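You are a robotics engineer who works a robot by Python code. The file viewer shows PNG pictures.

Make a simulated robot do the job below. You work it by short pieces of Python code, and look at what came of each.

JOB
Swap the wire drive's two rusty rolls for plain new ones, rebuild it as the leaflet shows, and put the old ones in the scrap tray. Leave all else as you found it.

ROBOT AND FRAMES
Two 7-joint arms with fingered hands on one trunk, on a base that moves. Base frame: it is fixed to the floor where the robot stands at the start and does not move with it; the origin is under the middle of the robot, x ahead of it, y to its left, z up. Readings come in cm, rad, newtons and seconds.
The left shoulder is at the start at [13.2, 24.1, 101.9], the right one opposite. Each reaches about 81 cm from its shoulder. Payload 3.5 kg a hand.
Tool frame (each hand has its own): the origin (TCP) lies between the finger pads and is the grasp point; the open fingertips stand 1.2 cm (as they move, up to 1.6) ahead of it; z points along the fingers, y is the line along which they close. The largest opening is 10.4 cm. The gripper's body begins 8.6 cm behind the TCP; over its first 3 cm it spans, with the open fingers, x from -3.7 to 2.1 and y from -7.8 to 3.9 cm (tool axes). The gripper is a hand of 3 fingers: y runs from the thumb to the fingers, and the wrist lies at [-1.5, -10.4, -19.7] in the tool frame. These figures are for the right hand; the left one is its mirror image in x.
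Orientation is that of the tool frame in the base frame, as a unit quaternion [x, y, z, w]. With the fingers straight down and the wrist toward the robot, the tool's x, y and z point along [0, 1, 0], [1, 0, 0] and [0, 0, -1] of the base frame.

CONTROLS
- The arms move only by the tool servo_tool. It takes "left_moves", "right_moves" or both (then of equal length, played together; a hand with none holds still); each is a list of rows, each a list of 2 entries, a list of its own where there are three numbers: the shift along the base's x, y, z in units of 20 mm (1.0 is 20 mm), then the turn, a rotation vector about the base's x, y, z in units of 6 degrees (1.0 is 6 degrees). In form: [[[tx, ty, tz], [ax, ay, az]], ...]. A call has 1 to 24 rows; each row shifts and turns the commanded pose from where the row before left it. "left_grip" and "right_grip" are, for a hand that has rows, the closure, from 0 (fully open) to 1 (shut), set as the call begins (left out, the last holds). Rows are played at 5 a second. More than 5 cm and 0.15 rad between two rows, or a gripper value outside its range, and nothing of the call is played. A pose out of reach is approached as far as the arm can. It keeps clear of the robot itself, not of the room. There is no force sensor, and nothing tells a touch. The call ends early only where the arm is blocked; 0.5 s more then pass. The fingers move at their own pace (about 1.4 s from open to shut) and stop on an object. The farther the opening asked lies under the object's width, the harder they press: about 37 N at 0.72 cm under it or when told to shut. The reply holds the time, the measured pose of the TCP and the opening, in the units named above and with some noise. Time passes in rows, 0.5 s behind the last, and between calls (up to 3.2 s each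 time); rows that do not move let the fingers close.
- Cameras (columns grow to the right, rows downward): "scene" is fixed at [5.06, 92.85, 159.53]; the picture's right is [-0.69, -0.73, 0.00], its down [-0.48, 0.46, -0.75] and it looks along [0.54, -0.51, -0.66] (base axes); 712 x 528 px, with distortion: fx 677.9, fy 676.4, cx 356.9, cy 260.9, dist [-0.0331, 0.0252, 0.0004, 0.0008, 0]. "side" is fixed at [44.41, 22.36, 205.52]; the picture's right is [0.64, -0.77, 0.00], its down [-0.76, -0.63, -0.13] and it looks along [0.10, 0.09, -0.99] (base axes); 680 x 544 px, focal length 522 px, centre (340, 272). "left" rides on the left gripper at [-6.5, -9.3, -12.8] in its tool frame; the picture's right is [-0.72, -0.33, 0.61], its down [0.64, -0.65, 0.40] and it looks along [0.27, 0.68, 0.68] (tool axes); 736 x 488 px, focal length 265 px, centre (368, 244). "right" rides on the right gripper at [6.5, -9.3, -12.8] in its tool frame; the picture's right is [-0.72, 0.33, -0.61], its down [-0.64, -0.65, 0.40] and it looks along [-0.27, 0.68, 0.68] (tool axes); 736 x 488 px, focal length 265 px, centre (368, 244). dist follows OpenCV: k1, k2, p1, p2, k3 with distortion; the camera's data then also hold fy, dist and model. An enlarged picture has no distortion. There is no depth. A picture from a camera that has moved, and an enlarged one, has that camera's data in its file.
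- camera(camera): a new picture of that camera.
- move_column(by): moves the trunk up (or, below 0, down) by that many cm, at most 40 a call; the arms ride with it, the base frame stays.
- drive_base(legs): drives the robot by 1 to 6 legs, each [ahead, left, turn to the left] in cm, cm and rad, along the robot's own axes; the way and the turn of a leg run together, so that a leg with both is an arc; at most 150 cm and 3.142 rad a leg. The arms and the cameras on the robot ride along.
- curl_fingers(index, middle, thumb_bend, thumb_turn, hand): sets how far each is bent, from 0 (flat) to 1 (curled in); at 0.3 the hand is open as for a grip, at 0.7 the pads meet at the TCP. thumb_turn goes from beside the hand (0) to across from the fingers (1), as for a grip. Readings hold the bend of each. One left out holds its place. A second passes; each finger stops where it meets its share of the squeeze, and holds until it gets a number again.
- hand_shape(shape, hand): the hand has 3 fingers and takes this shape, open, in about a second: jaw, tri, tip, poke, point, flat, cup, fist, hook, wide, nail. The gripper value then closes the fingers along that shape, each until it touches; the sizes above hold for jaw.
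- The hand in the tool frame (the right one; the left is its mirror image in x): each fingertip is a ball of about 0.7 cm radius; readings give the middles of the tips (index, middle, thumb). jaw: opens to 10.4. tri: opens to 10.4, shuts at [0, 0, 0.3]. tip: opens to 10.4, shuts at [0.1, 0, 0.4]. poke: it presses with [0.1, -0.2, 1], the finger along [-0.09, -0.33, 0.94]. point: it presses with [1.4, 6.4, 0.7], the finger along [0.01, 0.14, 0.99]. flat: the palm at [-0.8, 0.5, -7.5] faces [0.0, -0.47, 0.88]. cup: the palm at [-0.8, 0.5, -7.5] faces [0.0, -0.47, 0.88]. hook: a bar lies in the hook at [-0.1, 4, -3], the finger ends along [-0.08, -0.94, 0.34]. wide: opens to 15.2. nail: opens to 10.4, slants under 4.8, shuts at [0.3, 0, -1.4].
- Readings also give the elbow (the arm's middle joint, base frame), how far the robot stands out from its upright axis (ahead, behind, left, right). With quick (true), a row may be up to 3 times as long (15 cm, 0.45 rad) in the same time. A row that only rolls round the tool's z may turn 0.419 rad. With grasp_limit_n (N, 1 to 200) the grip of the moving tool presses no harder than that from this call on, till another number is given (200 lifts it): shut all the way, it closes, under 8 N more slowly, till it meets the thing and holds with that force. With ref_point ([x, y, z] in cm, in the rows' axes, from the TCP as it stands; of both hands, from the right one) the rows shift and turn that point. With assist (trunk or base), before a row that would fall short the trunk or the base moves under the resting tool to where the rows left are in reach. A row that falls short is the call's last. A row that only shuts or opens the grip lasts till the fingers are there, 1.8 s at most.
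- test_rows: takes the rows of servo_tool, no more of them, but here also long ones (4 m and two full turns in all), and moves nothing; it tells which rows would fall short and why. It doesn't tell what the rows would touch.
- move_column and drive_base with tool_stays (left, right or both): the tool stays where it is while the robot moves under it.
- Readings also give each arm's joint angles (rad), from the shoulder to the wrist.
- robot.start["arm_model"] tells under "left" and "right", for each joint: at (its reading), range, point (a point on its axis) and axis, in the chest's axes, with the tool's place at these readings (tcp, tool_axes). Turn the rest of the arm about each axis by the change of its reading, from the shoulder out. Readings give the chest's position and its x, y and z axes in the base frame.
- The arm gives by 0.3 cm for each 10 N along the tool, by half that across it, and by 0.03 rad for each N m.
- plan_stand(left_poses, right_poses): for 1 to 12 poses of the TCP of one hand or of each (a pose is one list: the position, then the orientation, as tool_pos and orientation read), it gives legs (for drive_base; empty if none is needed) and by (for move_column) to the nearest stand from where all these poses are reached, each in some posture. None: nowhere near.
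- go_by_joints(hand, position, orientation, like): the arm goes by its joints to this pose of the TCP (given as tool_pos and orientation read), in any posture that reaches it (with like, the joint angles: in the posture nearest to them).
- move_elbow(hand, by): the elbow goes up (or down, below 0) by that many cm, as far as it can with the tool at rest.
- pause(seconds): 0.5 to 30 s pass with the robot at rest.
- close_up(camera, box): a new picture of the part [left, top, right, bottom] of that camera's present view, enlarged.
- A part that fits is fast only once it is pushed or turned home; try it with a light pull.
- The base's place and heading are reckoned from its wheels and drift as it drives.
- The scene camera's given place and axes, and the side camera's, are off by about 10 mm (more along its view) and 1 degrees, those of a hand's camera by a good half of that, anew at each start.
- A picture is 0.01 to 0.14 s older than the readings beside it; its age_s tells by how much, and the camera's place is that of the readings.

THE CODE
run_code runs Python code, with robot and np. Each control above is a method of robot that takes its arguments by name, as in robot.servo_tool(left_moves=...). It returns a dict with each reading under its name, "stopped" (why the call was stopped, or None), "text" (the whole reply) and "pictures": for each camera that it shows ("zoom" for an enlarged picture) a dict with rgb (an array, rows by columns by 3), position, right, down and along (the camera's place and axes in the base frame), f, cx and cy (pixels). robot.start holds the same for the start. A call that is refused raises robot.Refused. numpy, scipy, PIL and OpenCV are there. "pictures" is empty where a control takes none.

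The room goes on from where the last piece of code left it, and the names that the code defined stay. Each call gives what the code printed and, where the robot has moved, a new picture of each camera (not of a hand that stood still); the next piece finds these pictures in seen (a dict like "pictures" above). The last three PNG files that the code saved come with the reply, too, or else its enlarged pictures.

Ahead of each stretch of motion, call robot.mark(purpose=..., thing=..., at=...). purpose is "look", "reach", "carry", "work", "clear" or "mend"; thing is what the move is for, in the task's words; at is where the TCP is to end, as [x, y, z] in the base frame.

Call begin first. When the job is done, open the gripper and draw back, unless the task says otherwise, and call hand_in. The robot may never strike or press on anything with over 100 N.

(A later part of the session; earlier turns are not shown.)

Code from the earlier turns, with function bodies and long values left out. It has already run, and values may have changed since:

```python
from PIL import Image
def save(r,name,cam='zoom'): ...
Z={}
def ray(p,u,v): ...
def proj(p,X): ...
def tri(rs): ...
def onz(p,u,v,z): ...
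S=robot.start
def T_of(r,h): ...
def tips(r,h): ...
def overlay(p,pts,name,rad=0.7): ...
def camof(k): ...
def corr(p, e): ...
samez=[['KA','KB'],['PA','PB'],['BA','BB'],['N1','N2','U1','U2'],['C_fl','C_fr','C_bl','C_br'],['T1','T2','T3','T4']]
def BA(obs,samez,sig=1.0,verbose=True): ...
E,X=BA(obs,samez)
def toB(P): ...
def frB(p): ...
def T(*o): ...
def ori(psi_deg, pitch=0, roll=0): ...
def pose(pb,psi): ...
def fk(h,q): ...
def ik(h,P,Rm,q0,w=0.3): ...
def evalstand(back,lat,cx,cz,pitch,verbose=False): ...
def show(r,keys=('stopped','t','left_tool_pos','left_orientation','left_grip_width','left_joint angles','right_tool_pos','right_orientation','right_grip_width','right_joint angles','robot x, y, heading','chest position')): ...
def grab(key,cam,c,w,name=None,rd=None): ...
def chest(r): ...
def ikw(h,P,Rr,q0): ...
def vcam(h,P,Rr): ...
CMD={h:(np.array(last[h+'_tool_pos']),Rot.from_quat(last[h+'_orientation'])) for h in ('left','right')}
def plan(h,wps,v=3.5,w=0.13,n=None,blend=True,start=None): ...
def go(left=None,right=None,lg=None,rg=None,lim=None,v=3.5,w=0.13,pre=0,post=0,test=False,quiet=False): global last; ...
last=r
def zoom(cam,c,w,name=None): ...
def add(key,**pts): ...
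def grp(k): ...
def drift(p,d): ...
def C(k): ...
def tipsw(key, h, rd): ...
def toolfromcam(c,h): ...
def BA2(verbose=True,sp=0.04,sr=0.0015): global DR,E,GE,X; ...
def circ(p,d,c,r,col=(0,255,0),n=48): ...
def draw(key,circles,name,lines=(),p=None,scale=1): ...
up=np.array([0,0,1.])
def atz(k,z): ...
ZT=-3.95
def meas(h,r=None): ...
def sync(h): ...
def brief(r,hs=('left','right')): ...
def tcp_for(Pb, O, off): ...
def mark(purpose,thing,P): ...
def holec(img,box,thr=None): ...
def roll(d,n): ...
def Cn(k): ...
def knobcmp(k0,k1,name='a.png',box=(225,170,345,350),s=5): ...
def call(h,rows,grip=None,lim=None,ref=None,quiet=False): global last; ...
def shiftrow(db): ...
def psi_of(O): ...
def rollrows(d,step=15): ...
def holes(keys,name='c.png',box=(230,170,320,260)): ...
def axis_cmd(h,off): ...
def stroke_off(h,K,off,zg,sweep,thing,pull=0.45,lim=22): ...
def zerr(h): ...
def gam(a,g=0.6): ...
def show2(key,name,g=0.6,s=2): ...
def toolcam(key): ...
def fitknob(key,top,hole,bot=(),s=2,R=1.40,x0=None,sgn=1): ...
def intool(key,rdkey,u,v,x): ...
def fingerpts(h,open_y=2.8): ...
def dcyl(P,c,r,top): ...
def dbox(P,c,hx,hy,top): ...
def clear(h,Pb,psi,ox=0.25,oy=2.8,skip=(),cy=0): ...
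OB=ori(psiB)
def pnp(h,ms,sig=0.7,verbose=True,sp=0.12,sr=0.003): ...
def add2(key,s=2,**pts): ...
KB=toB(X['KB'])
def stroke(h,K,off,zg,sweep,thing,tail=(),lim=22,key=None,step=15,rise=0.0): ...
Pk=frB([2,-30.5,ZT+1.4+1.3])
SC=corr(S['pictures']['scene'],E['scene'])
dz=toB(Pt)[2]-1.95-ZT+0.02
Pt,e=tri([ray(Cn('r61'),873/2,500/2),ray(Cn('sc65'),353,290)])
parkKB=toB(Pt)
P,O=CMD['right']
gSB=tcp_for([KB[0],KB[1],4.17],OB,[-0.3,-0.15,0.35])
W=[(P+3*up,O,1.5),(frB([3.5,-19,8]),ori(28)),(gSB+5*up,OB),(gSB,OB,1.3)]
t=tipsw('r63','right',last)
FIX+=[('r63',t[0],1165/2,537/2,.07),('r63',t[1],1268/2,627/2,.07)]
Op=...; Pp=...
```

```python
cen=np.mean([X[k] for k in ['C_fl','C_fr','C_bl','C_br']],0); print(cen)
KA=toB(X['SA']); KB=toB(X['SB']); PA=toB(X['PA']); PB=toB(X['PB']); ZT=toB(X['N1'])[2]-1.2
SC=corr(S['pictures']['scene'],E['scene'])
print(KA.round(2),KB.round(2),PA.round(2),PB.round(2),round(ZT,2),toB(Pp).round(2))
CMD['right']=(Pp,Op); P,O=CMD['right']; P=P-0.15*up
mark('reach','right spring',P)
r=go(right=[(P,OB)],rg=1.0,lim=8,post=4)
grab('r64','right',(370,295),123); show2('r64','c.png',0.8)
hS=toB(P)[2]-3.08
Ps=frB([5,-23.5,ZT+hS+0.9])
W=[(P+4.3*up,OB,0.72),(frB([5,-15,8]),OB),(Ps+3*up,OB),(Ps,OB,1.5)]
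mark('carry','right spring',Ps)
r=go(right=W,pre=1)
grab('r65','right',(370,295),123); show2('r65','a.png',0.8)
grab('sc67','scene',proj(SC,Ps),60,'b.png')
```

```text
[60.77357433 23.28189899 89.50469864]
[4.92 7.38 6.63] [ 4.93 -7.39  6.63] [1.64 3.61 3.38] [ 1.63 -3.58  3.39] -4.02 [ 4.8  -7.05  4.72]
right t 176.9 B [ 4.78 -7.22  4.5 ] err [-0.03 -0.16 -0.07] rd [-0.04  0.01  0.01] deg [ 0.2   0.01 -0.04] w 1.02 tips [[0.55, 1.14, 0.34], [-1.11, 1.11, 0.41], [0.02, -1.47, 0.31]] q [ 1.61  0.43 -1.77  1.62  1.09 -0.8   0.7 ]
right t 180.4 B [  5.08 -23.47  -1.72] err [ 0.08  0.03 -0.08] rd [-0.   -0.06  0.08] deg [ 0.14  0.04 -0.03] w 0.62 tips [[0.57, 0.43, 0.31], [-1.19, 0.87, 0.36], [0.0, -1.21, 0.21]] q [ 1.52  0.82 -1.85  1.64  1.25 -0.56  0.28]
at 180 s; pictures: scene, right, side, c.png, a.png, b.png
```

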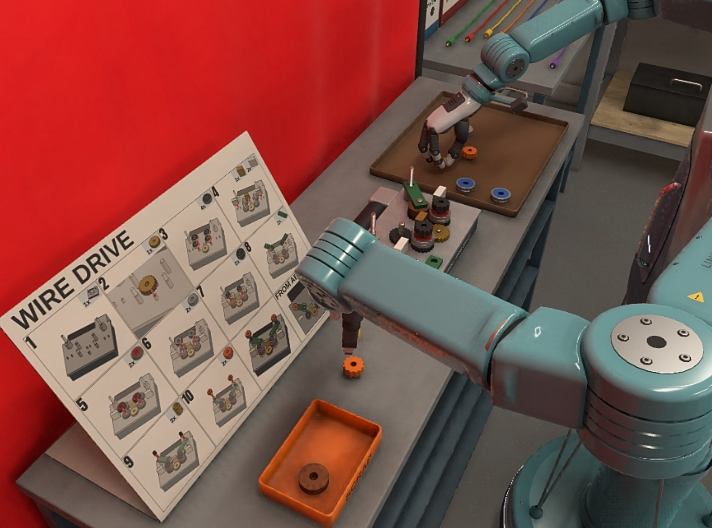

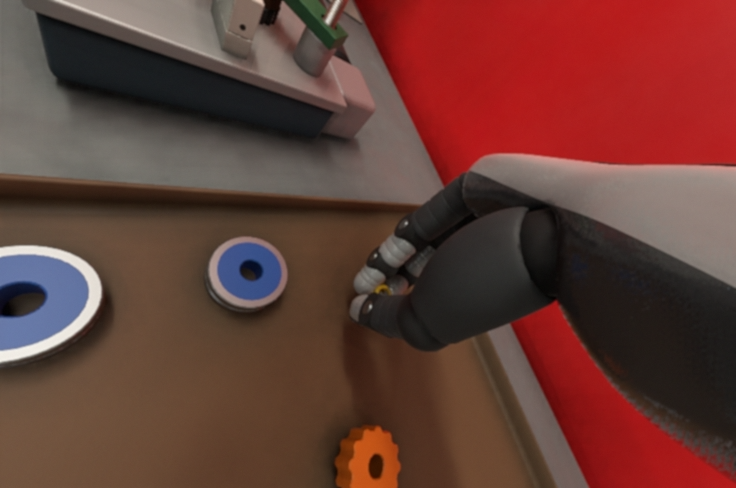

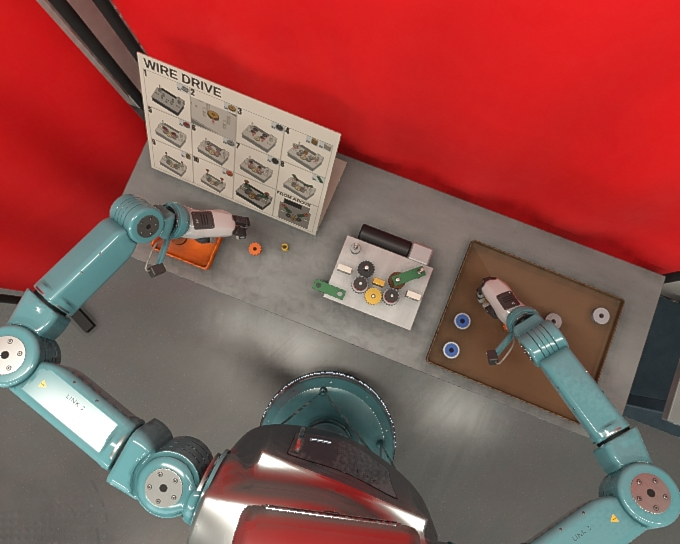

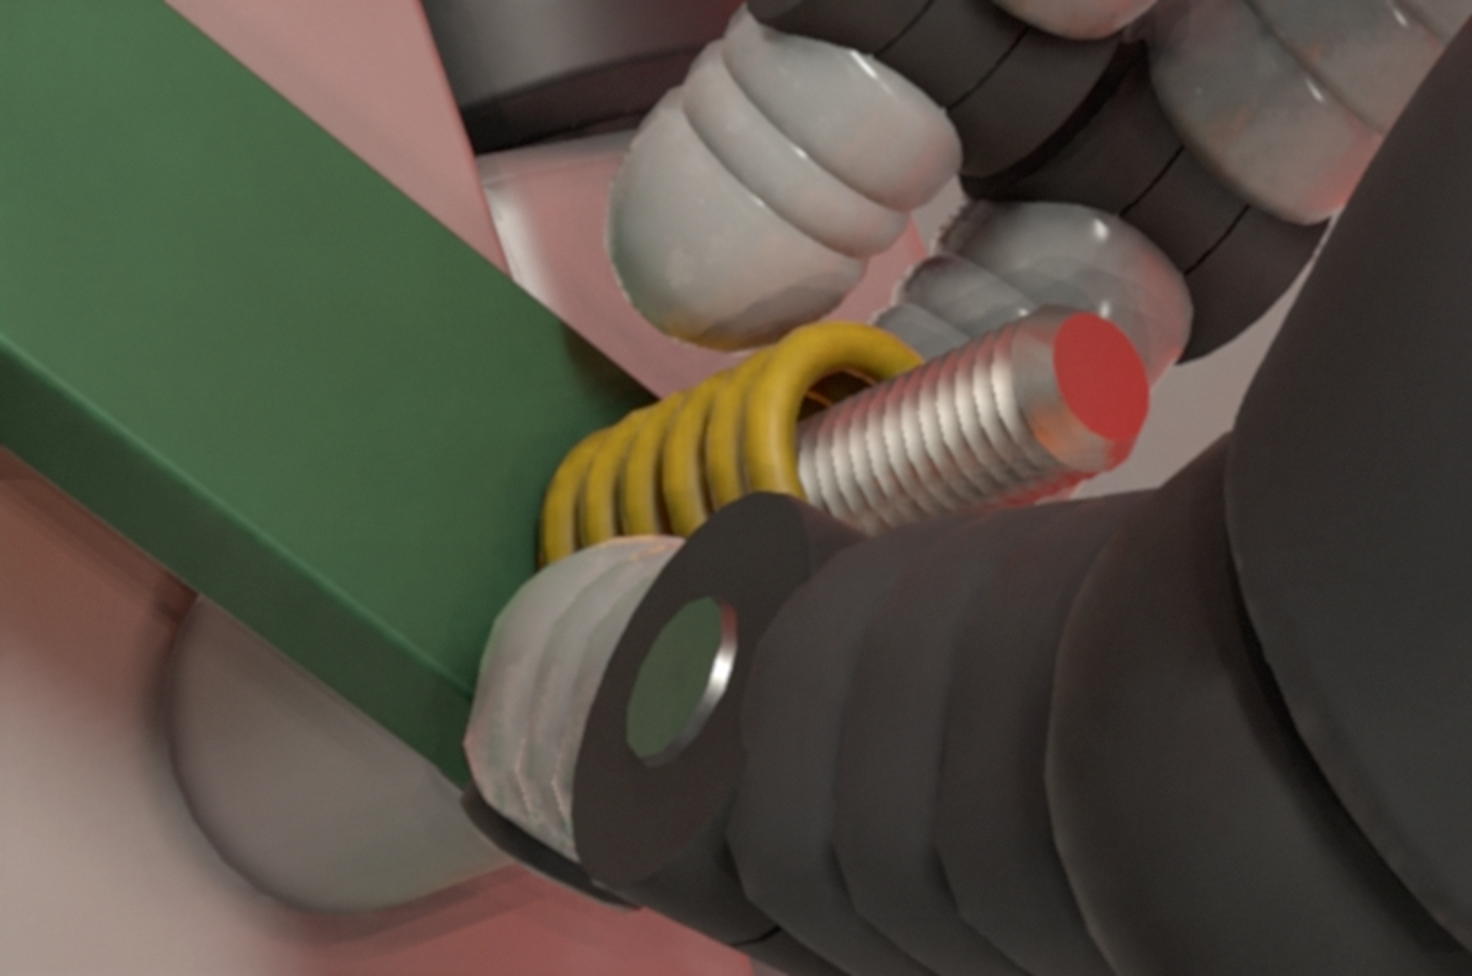

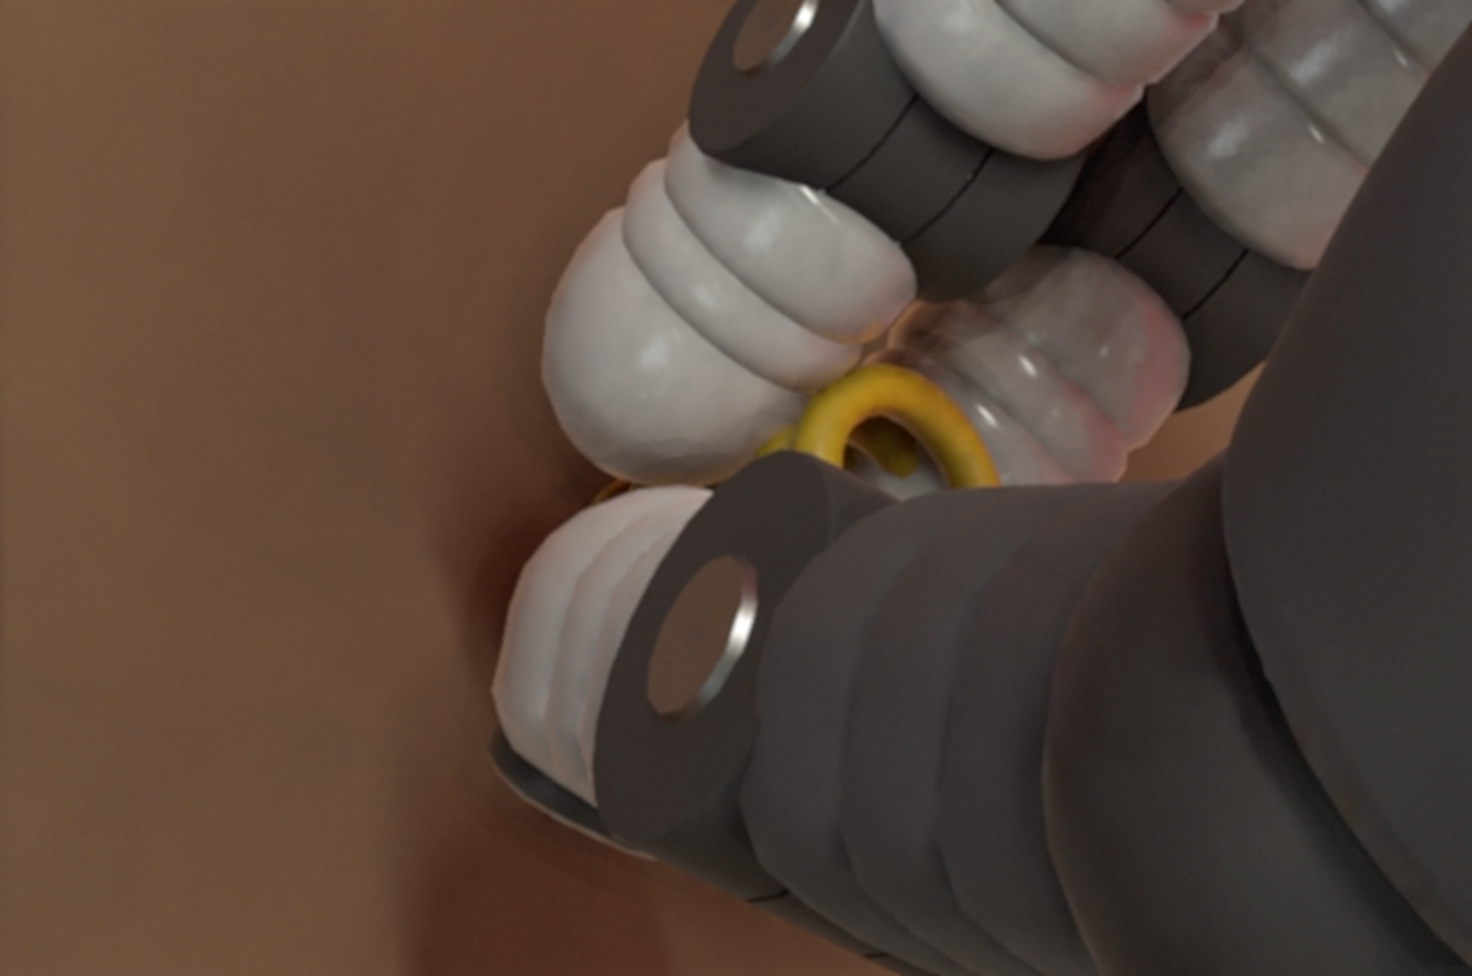

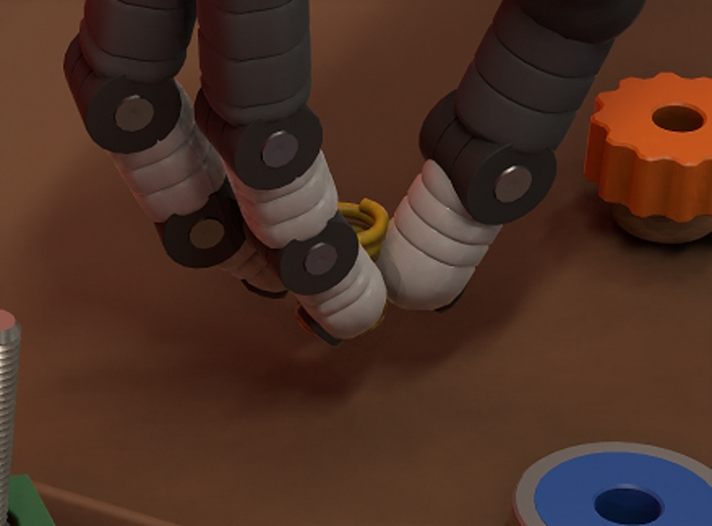

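```python
P,O=CMD['right']
mark('carry','right spring',P-0.92*up)
r=go(right=[(P-0.65*up,O,0.35),(P-0.92*up,O,0.15)]); relSB=CMD['right']
mark('clear','right spring',P+3*up)
r=go(right=[],rg=0.66,post=1)
grab('r66','right',(370,295),123); show2('r66','a.png',0.8)
grab('sc68','scene',proj(SC,Ps),60,'b.png')
```

```text
right t 181.4 B [  4.98 -23.47  -2.57] err [-0.02  0.03 -0.02] rd [0.06 0.06 0.12] deg [ 0.24  0.02 -0.12] w 0.53 tips [[0.63, 0.35, 0.38], [-1.1, 0.94, 0.35], [0.0, -1.21, 0.21]] q [ 1.51  0.81 -1.85  1.63  1.24 -0.54  0.28]
right t 182.9 B [  4.93 -23.52  -2.71] err [-0.07 -0.02 -0.15] rd [ 0.   -0.04 -0.03] deg [ 0.11  0.13 -0.12] w 3.17 tips [[0.62, 2.38, 0.35], [-1.17, 2.41, 0.41], [0.02, -2.54, 0.37]] q [ 1.5   0.81 -1.85  1.63  1.23 -0.54  0.28]
at 183 s; pictures: scene, right, side, a.png, b.png
```

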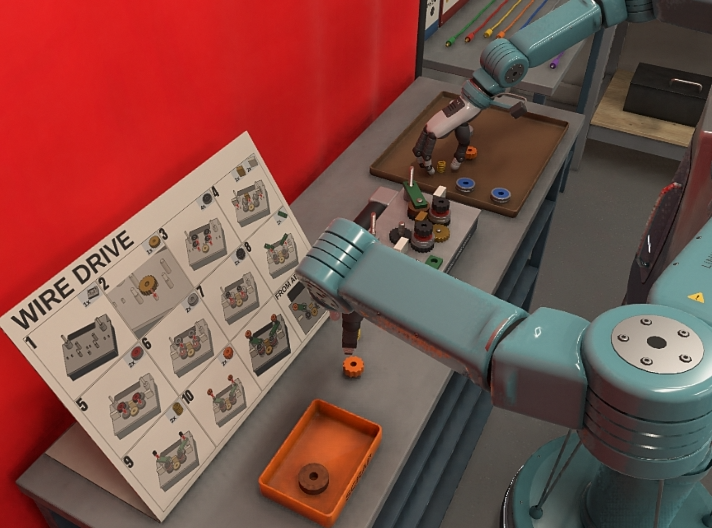

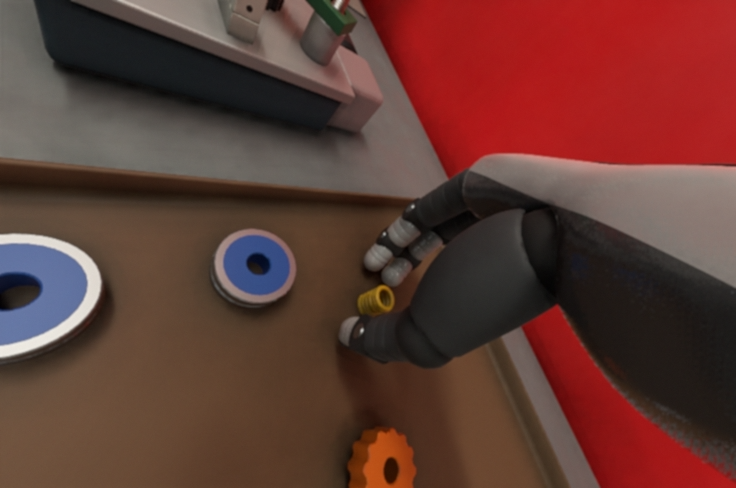

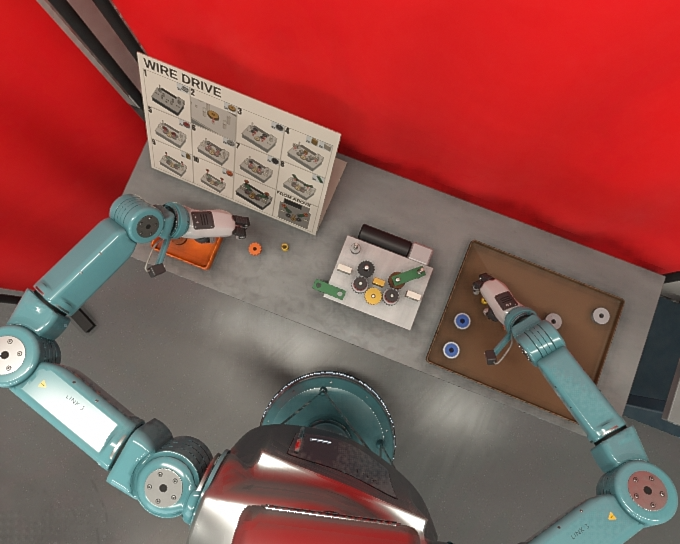

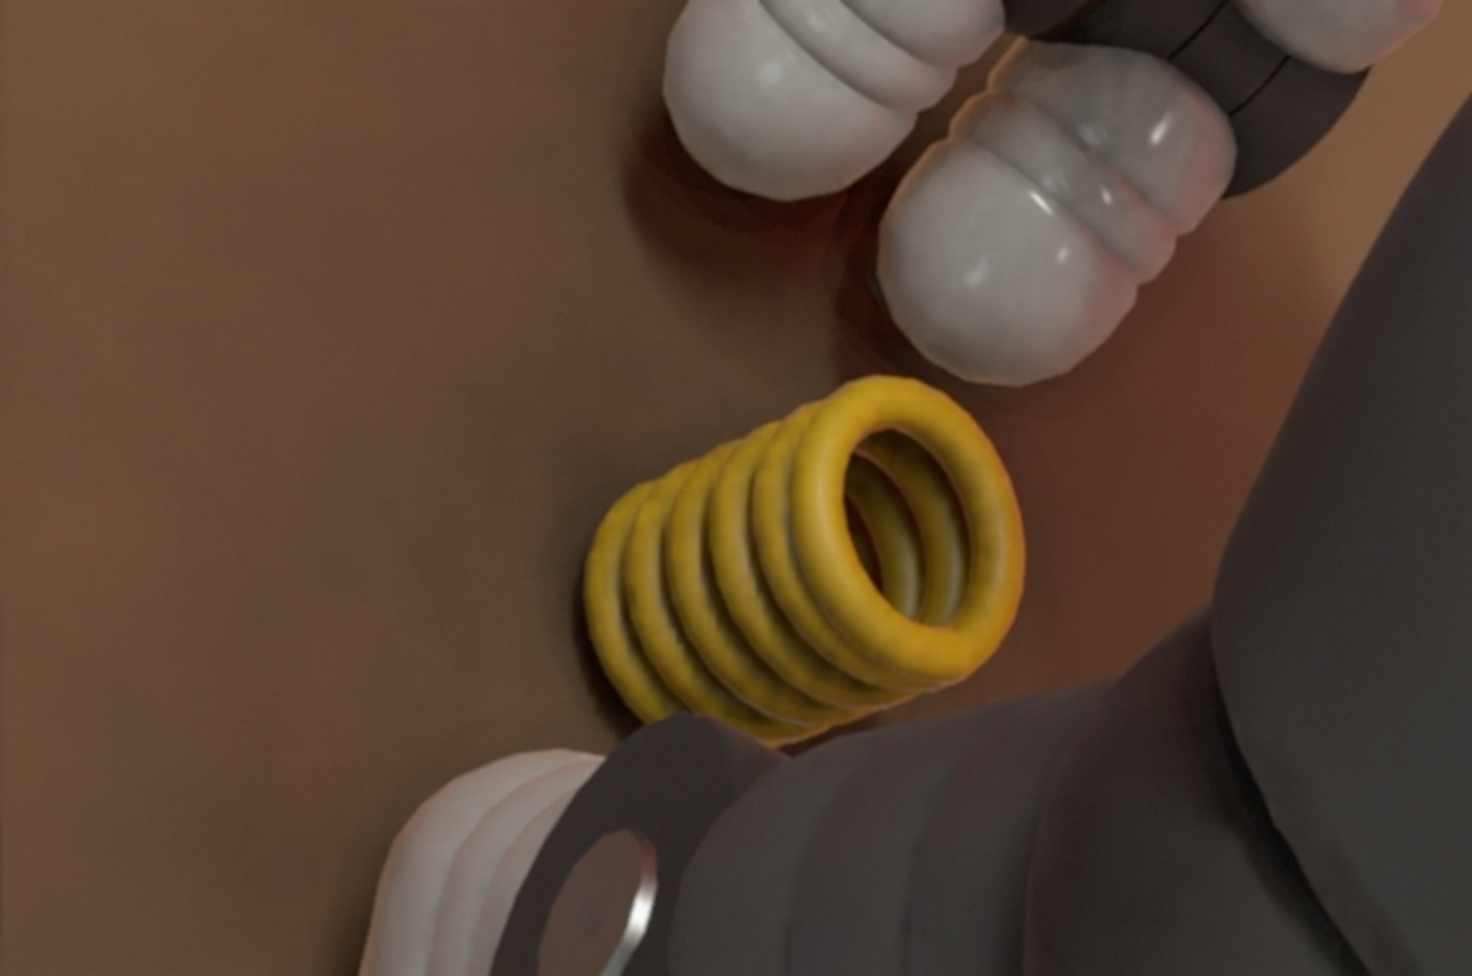

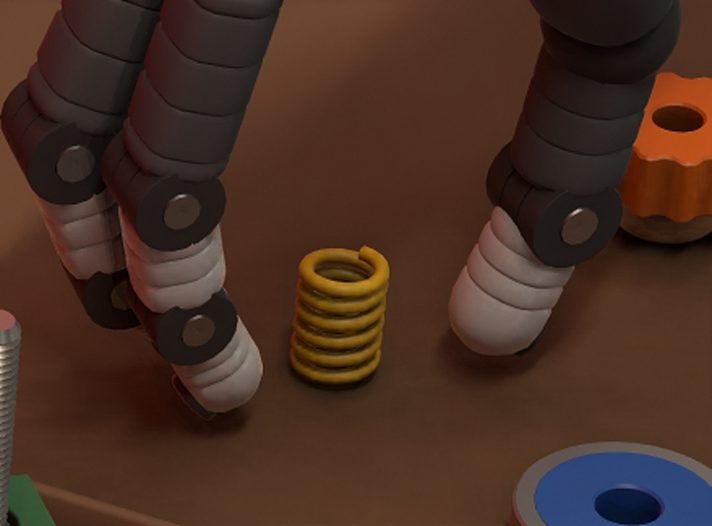

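```python
Pt,e=tri([ray(Cn('r66'),909/2,527/2),ray(Cn('sc68'),344,271)]); parkSBw=Pt; P,O=meas('right'); print('spring B top',toB(Pt).round(2),np.round(e,2),O.inv().apply(Pt-P).round(2))
parkSAw,e=tri([ray(Cn('l52'),618/2,497/2),ray(Cn('sc51'),333,309)]); print('spring A top',toB(parkSAw).round(2),np.round(e,2))
uA=(KA-PA)[:2]; LA=np.linalg.norm(uA); uA/=LA; uB=(KB-PB)[:2]; LB=np.linalg.norm(uB); uB/=LB
psiA=np.degrees(np.arctan2(uA[1],uA[0]))-90; psiB=np.degrees(np.arctan2(uB[1],uB[0]))+90; print(LA,LB,psiA,psiB)
OA=ori(psiA); OB=ori(psiB)
gB=frB([*(PB[:2]+4.5*uB),3.02])
P,O=CMD['right']
W=[(P+3*up,O,1.5),(frB([4.8,-16,8]),O),(gB+6*up,OB),(gB,OB,1.3)]
mark('reach','right green arm',gB)
r=go(right=W)
grab('r67','right',(290,240),280); show2('r67','a.png',0.8)
grab('sc69','scene',(412,190),80,'b.png')
```

```text
spring B top [  5.33 -24.02  -2.23] [0.06 0.06] [-0.63 -0.02 -0.48]
spring A top [ 0.11 22.79 -2.49] [0.04 0.04]
4.997609395440673 5.043820845793999 -40.9892389604507 40.90996344118036
right t 186.0 B [ 4.51 -7.04  2.9 ] err [-0.06 -0.06 -0.12] rd [-0.04 -0.    0.11] deg [ 0.14 -0.25  0.18] w 3.17 tips [[0.62, 2.38, 0.35], [-1.17, 2.41, 0.41], [0.02, -2.54, 0.37]] q [ 1.58  0.43 -1.79  1.61  1.04 -0.77  0.71]
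at 186 s; pictures: scene, right, side, a.png, b.png
```

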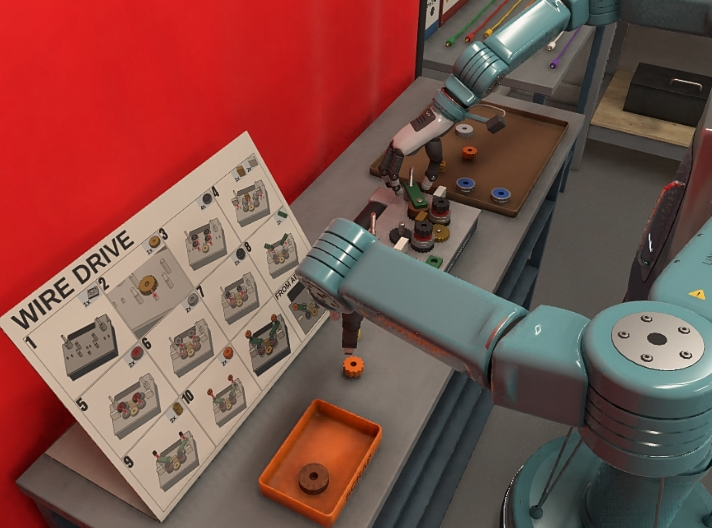

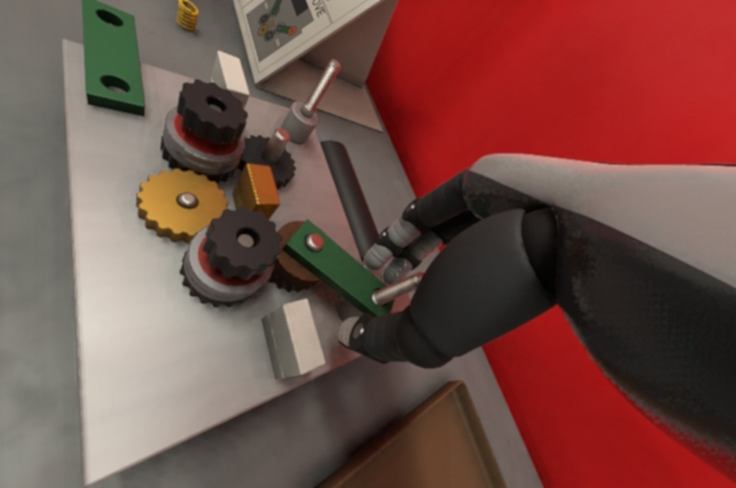

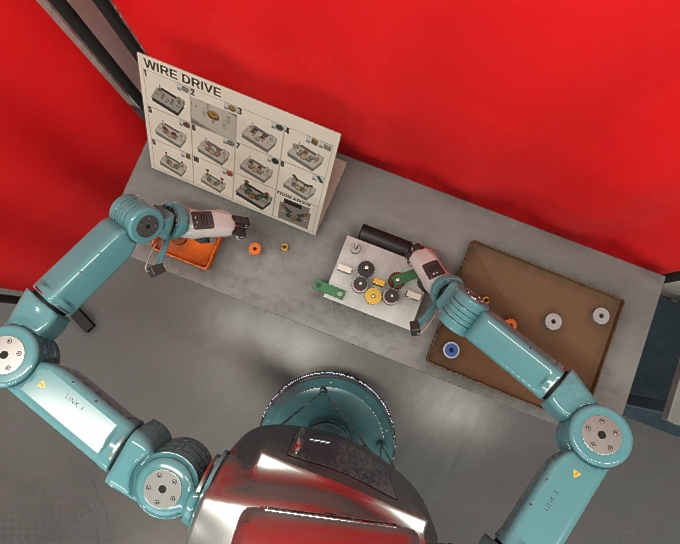

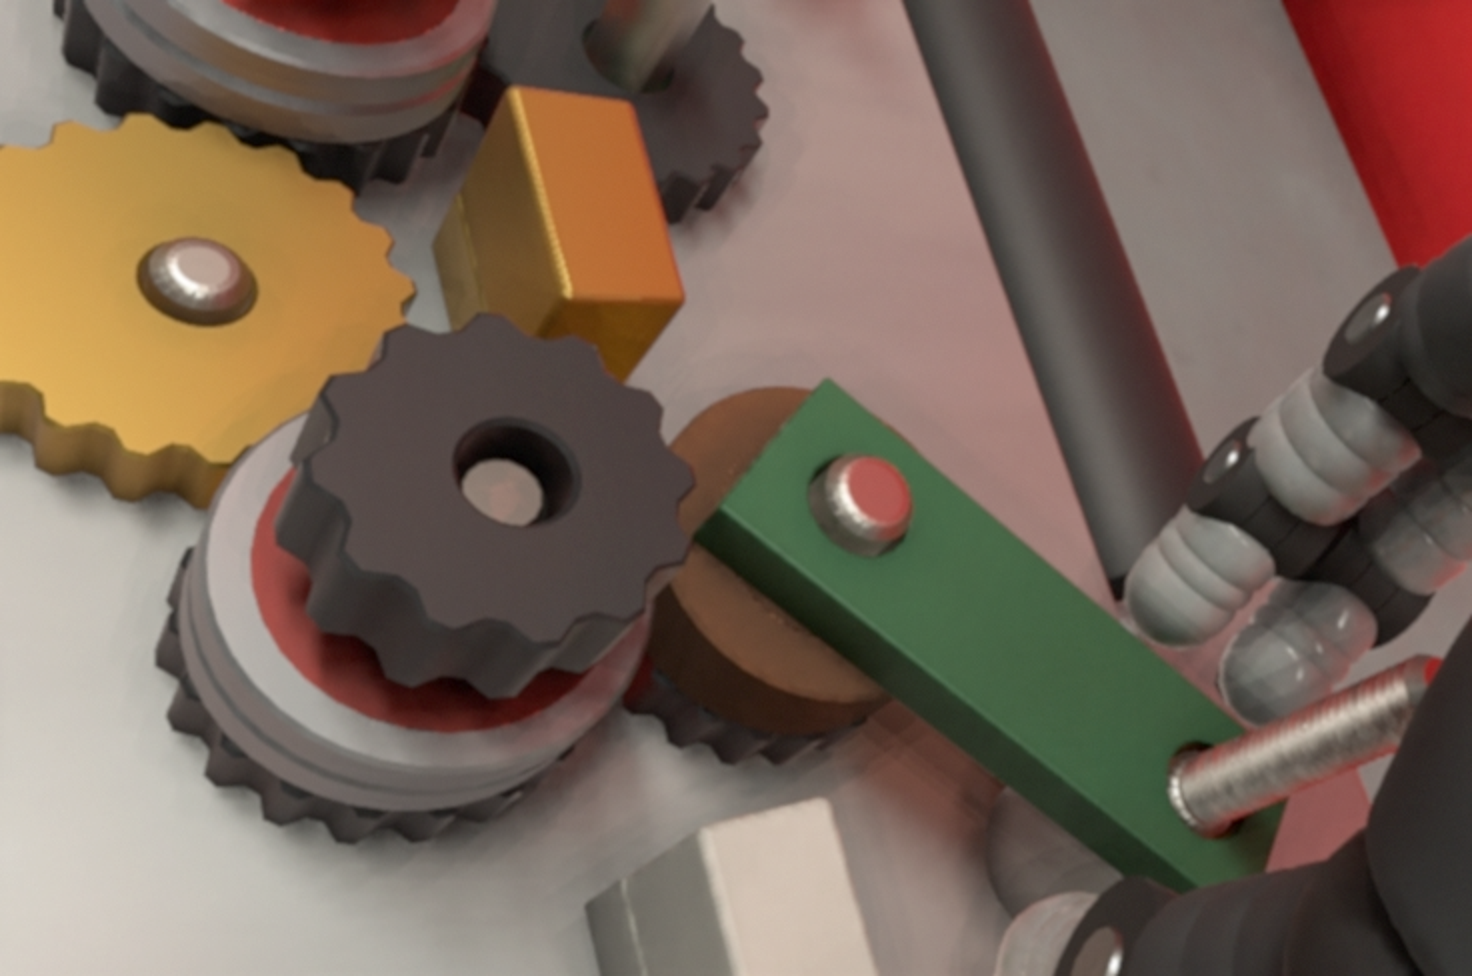

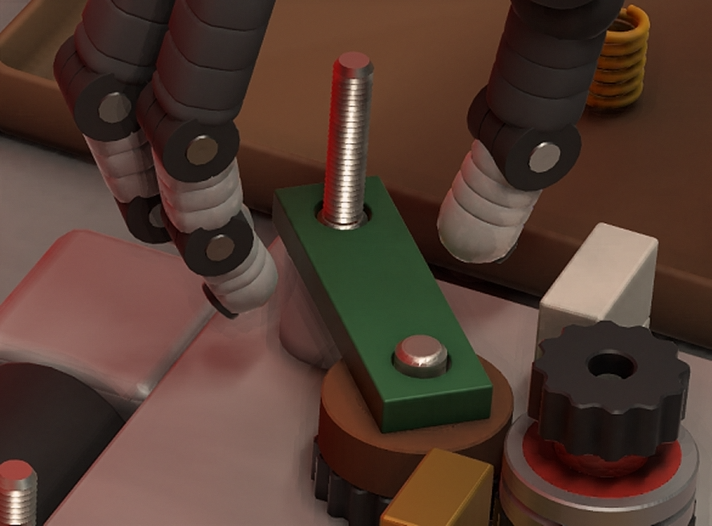

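```python
Pp,Op,cm=pnp('right',[('r67','PB',(877,487),2),('r67','BB',(517,473),2),('r67','G',(205,264),2)])
print(Op.inv().apply(atz('SB',3.08)-Pp).round(2),Op.inv().apply(atz('PB',3.08)-Pp).round(2))
assert np.linalg.norm(Pp-gB)<0.3
CMD['right']=(Pp,Op)
mark('reach','right green arm',gB)
r=go(right=[(gB,OB)],rg=1.0,lim=14,post=3,quiet=True)
grab('r68','right',(340,275),160); show2('r68','c.png',0.8)
mark('carry','right green arm',gB+5.2*up)
r=go(right=[(gB+1.2*up,OB,0.3),(gB+5.2*up,OB,0.8)],pre=1)
grab('r69','right',(340,275),160); show2('r69','a.png',0.8)
grab('sc70','scene',(412,178),80,'b.png')
```

```text
pnp [ 4.53 -7.08  3.02] shift [ 0.02 -0.04  0.13] [-0.13  0.18 -0.02] sd [0.01 0.03 0.04] res [ 0.1  1.   0.4 -1.1 -0.5  0.4] vs cmd [-0.05 -0.1   0.  ] [ 0.01 -0.07  0.16]
[-0.5   0.1  -0.05] [ 4.55  0.11 -0.06]
right t 189.5 B [ 4.69 -6.82  8.25] err [0.12 0.16 0.03] rd [ 0.02  0.02 -0.02] deg [ 0.14 -0.2   0.11] w 1.7 tips [[0.55, 1.43, 0.41], [-1.15, 1.55, 0.38], [-0.04, -1.55, 0.39]] q [ 1.67  0.44 -1.73  1.66  1.15 -0.86  0.68]
at 190 s; pictures: scene, right, side, c.png, a.png, b.png
```

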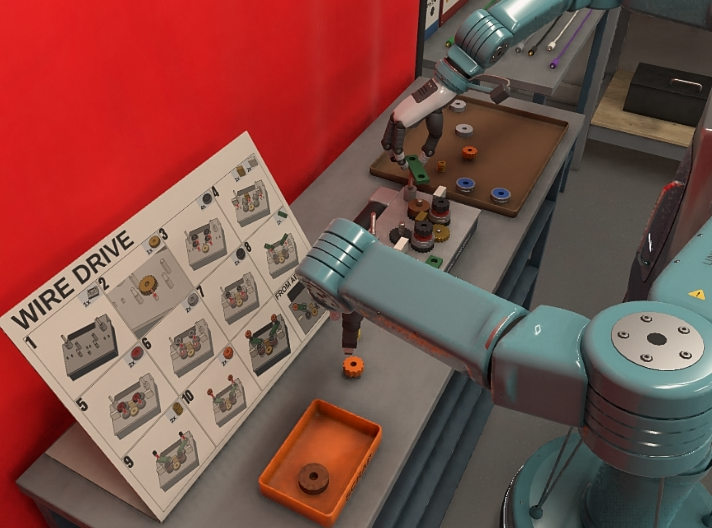

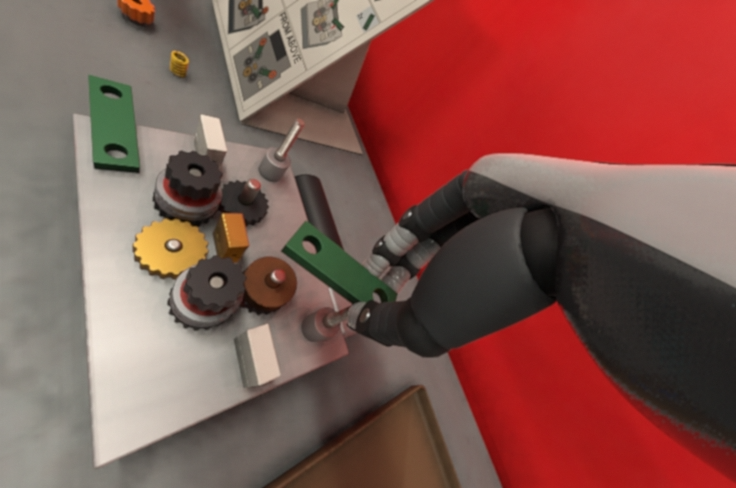

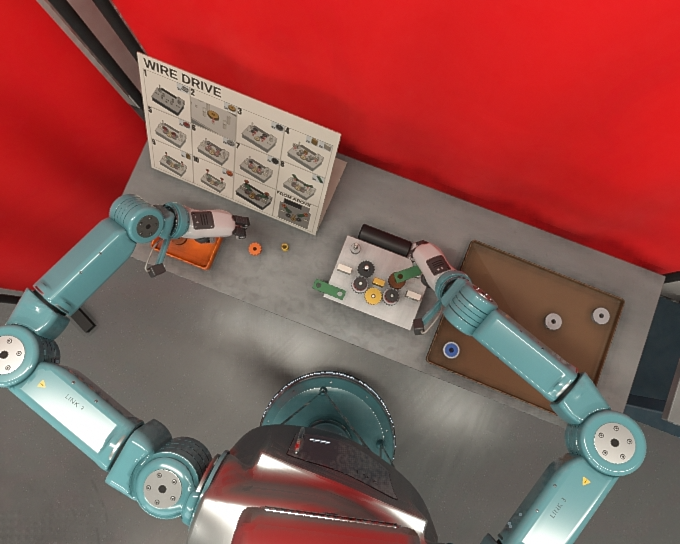

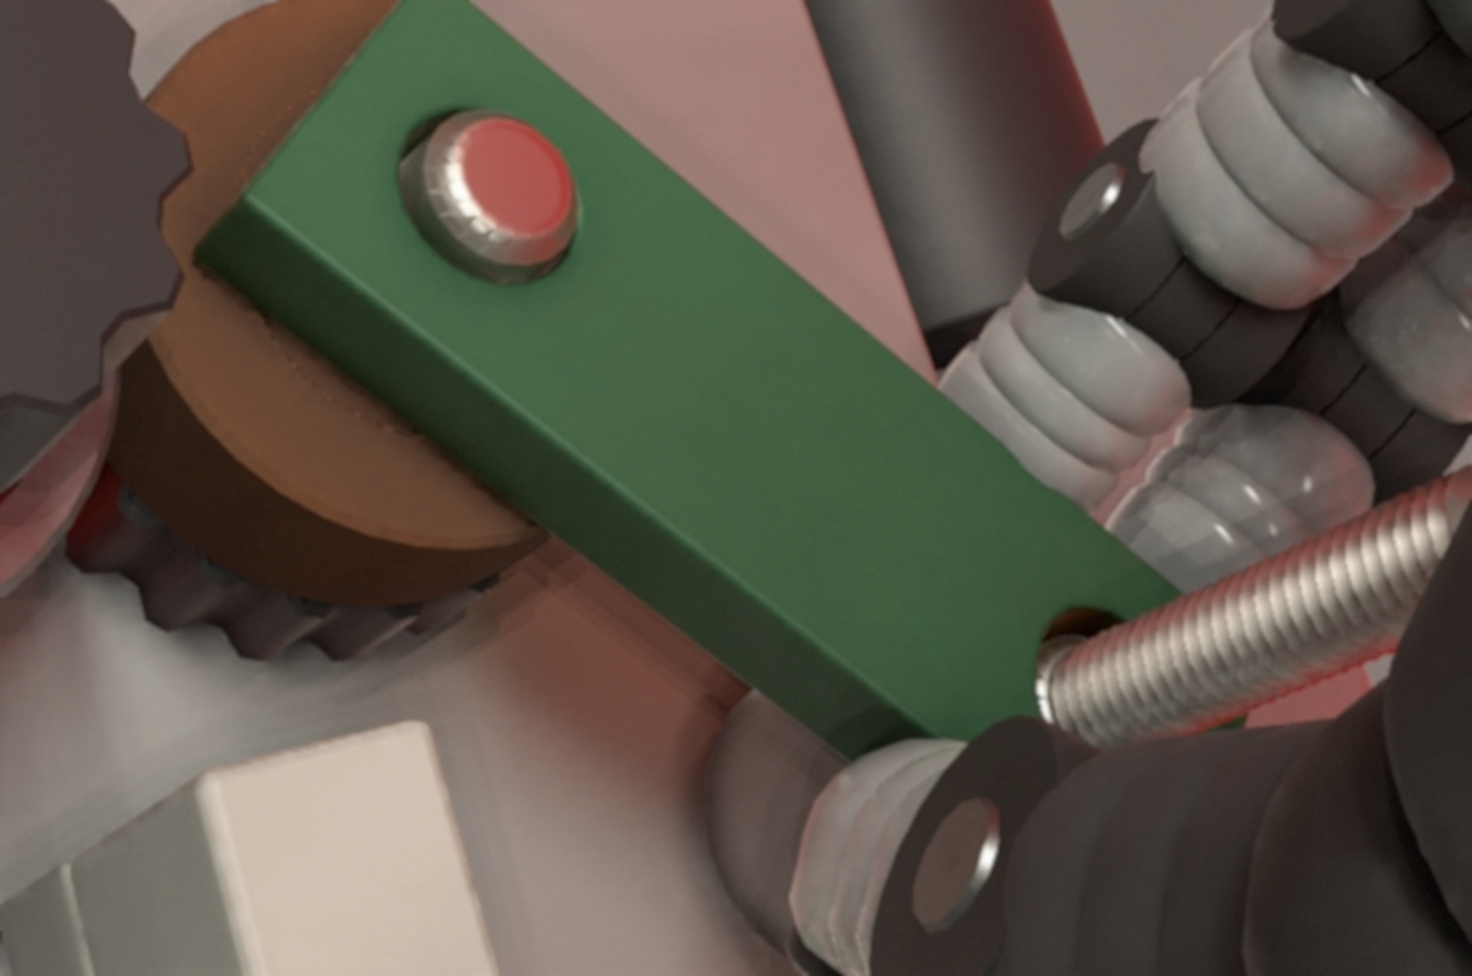

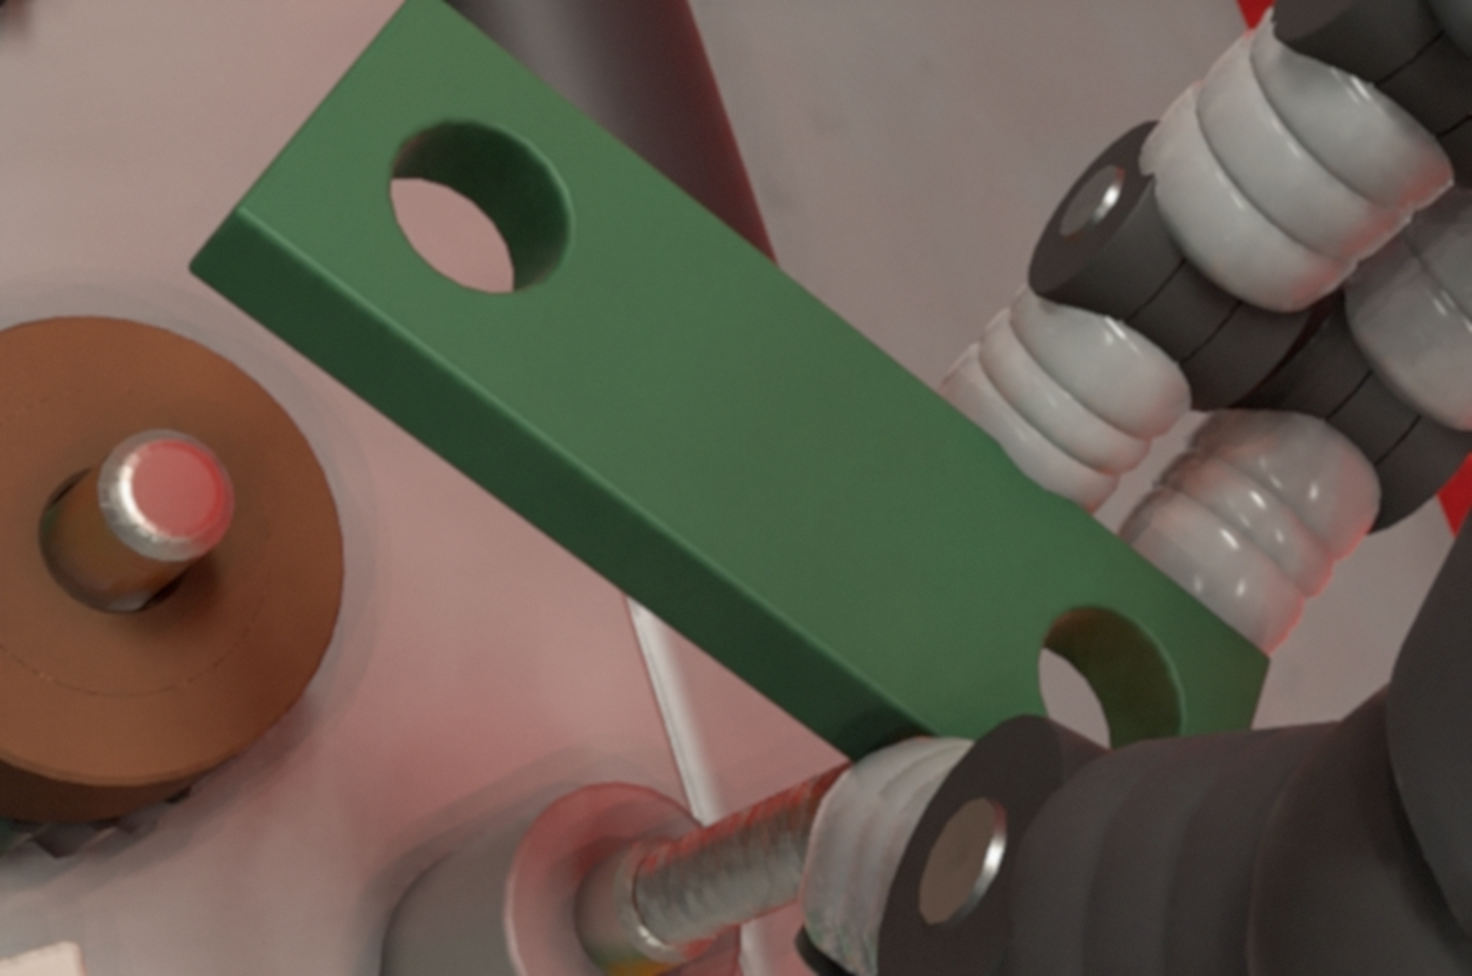

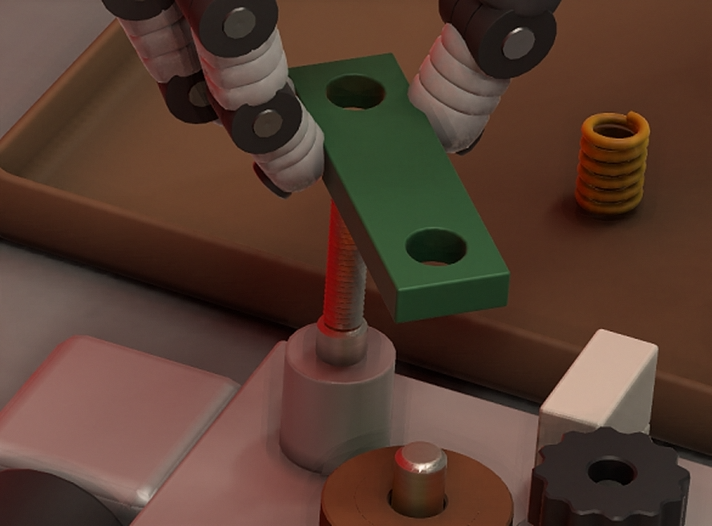

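```python
for h in ['left','right']:
    print(h, toB(CMD[h][0]).round(2), psi_of(CMD[h][1]) if True else '')
print({k:np.round(v,2) for k,v in X.items()})
print(sorted(Z.keys()))
```

```text
left [-4.06 33.05  9.12] -55.00000000000001
right [ 4.58 -6.98  8.22] 40.909963441180366
{'KA': array([63.22, 31.81, 96.6 ]), 'KB': array([67.68, 17.73, 96.58]), 'PA': array([61.25, 27.22, 92.89]), 'PB': array([63.41, 20.36, 92.9 ]), 'BA': array([57.59, 26.07, 93.78]), 'BB': array([59.77, 19.22, 93.77]), 'G': array([57.51, 22.27, 90.85]), 'N1': array([ 78.95, -12.77,  86.68]), 'N2': array([ 86.76, -20.4 ,  86.69]), 'U1': array([66.14,  3.24, 86.69]), 'U2': array([59.45,  1.23, 86.68]), 'C_fl': array([50.67, 30.79, 89.49]), 'C_fr': array([56.83, 11.32, 89.5 ]), 'C_bl': array([64.74, 35.21, 89.51]), 'C_br': array([70.86, 15.81, 89.51]), 'T1': array([48.06, 58.15, 87.83]), 'T2': array([39.27, 55.15, 87.83]), 'T3': array([35.06, 68.08, 87.83]), 'T4': array([43.95, 70.98, 87.83]), 'SA': array([63.24, 31.8 , 96.13]), 'SB': array([67.7 , 17.72, 96.14])}
['l1', 'l10', 'l2', 'l20', 'l21', 'l22', 'l23', 'l3', 'l30', 'l31', 'l32', 'l33', 'l34', 'l35', 'l36', 'l37', 'l38', 'l39', 'l40', 'l41', 'l42', 'l43', 'l45', 'l46', 'l47', 'l48', 'l49', 'l50', 'l51', 'l52', 'l53', 'l54', 'l55', 'l56', 'l57', 'l58', 'l59', 'l60', 'l61', 'l62', 'l63', 'l64', 'lf', 'lt', 'r1', 'r10', 'r11', 'r2', 'r20', 'r30', 'r31', 'r32', 'r40', 'r41', 'r42', 'r43', 'r44', 'r45', 'r50', 'r51', 'r52', 'r53', 'r54', 'r60', 'r61', 'r62', 'r63', 'r64', 'r65', 'r66', 'r67', 'r68', 'r69', 'rf', 'sc1', 'sc2', 'sc20', 'sc21', 'sc3', 'sc31', 'sc32', 'sc33', 'sc34', 'sc36', 'sc37', 'sc38', 'sc39', 'sc4', 'sc40', 'sc41', 'sc43', 'sc44', 'sc45', 'sc46', 'sc47', 'sc48', 'sc49', 'sc5', 'sc50', 'sc51', 'sc52', 'sc53', 'sc55', 'sc56', 'sc57',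 'sc60', 'sc60_', 'sc61', 'sc62', 'sc63', 'sc64', 'sc65', 'sc66', 'sc67', 'sc68', 'sc69', 'sc70', 'scL', 'sd1', 'sd2', 'sd3', 'sd4', 'sd44', 'sd50', 'sd57', 'sd65', 'sdL', 'sdR']
at 190 s; pictures: none, as the robot has not moved
```

```python
for n in ['relKA','relSA','relAA','relKB','relSB','gA','gB','offR','parkSAw','parkSBw']:
    try:
        v=globals()[n]
        if isinstance(v,tuple): print(n,toB(v[0]).round(2),psi_of(v[1]))
        else: print(n,np.round(v,2))
    except Exception as e: print(n,e)
```

```text
relKA [-3.06 28.55 -2.45] -14.99999999999999
relSA [-0.06 22.35 -2.86] -41.00000000000001
relAA [-5.76 11.47  0.85] 1.310402756294715e-15
relKB [  1.94 -30.45  -2.41] 14.999999999999993
relSB [  5.   -23.5   -2.56] 40.80565605423944
gA [62.93 31.35 92.62]
gB [67.24 18.01 92.52]
offR [0.   0.   0.35]
parkSAw [54.01 45.05 87.02]
parkSBw [73.09  1.98 87.28]
at 190 s; pictures: none, as the robot has not moved
```

```python
for c in ['scene','right']:
    Image.fromarray(robot.camera(camera=c)['pictures'][c]['rgb']).save(c+'.png')
print(proj(SC,frB([0,0,0])), proj(SC,frB([-5.6,-8,0])))
grab('sc71','scene',tuple(proj(SC,frB([-1,-4,2]))),180,'a.png')
```

```text
[418.57024929 229.86358308] [467.12789194 213.67766774]
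at 190 s; pictures: scene.png, right.png, a.png
```

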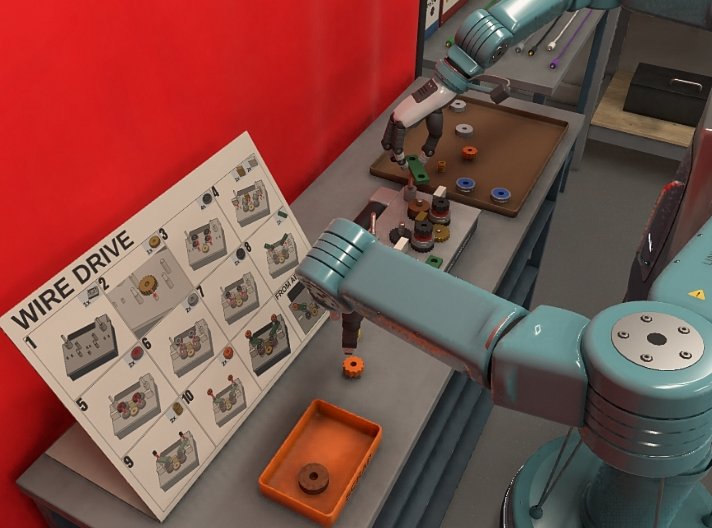

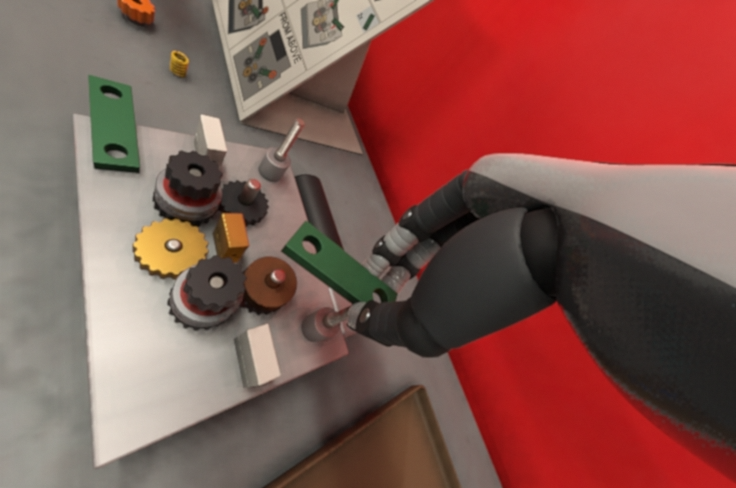

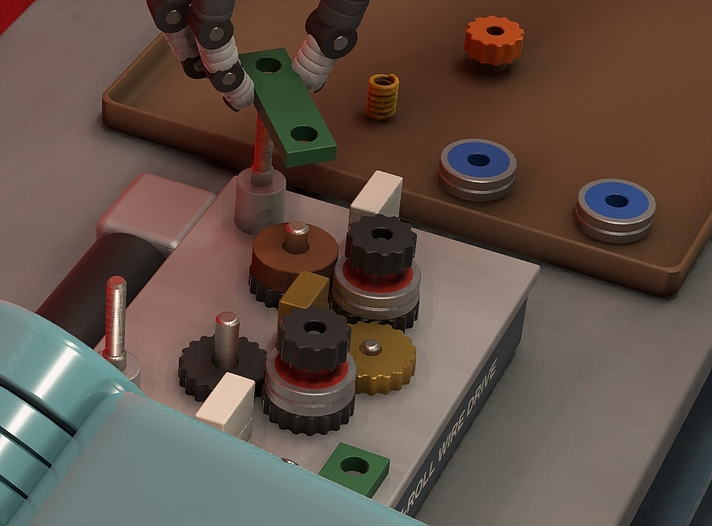

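```python
tgt=frB([-5.65,-11.42,0.72])
mark('carry','right green arm',tgt)
wp=[(frB([0,-9.8,8.4]),ori(22),2.5),(frB([-4.6,-11.3,6.6]),ori(3),2.5),(frB([-5.65,-11.42,4.0]),ori(0),2.0),(frB([-5.65,-11.42,1.6]),ori(0),1.2)]
go(right=wp,test=True)
go(right=wp)
grab('r70','right',(300,260),300,'a.png'); grab('sc72','scene',tuple(proj(SC,frB([-4,-8,1]))),130,'b.png')
```

```text
right 9 every row is in reach
right fingertips at the last pose, as now bent (base frame): [[60.0, 11.8, 90.7], [60.6, 10.2, 90.7], [57.3, 10.3, 90.8]]
right t 191.8 B [ -5.61 -11.33   1.46] err [ 0.04  0.09 -0.14] rd [-0.02  0.17 -0.05] deg [-0.08 -0.09  0.02] w 1.7 tips [[0.55, 1.43, 0.41], [-1.15, 1.55, 0.38], [-0.04, -1.55, 0.39]] q [ 1.52  0.45 -1.83  2.11  0.62 -1.49  1.8 ]
at 192 s; pictures: scene, right, side, a.png, b.png
```

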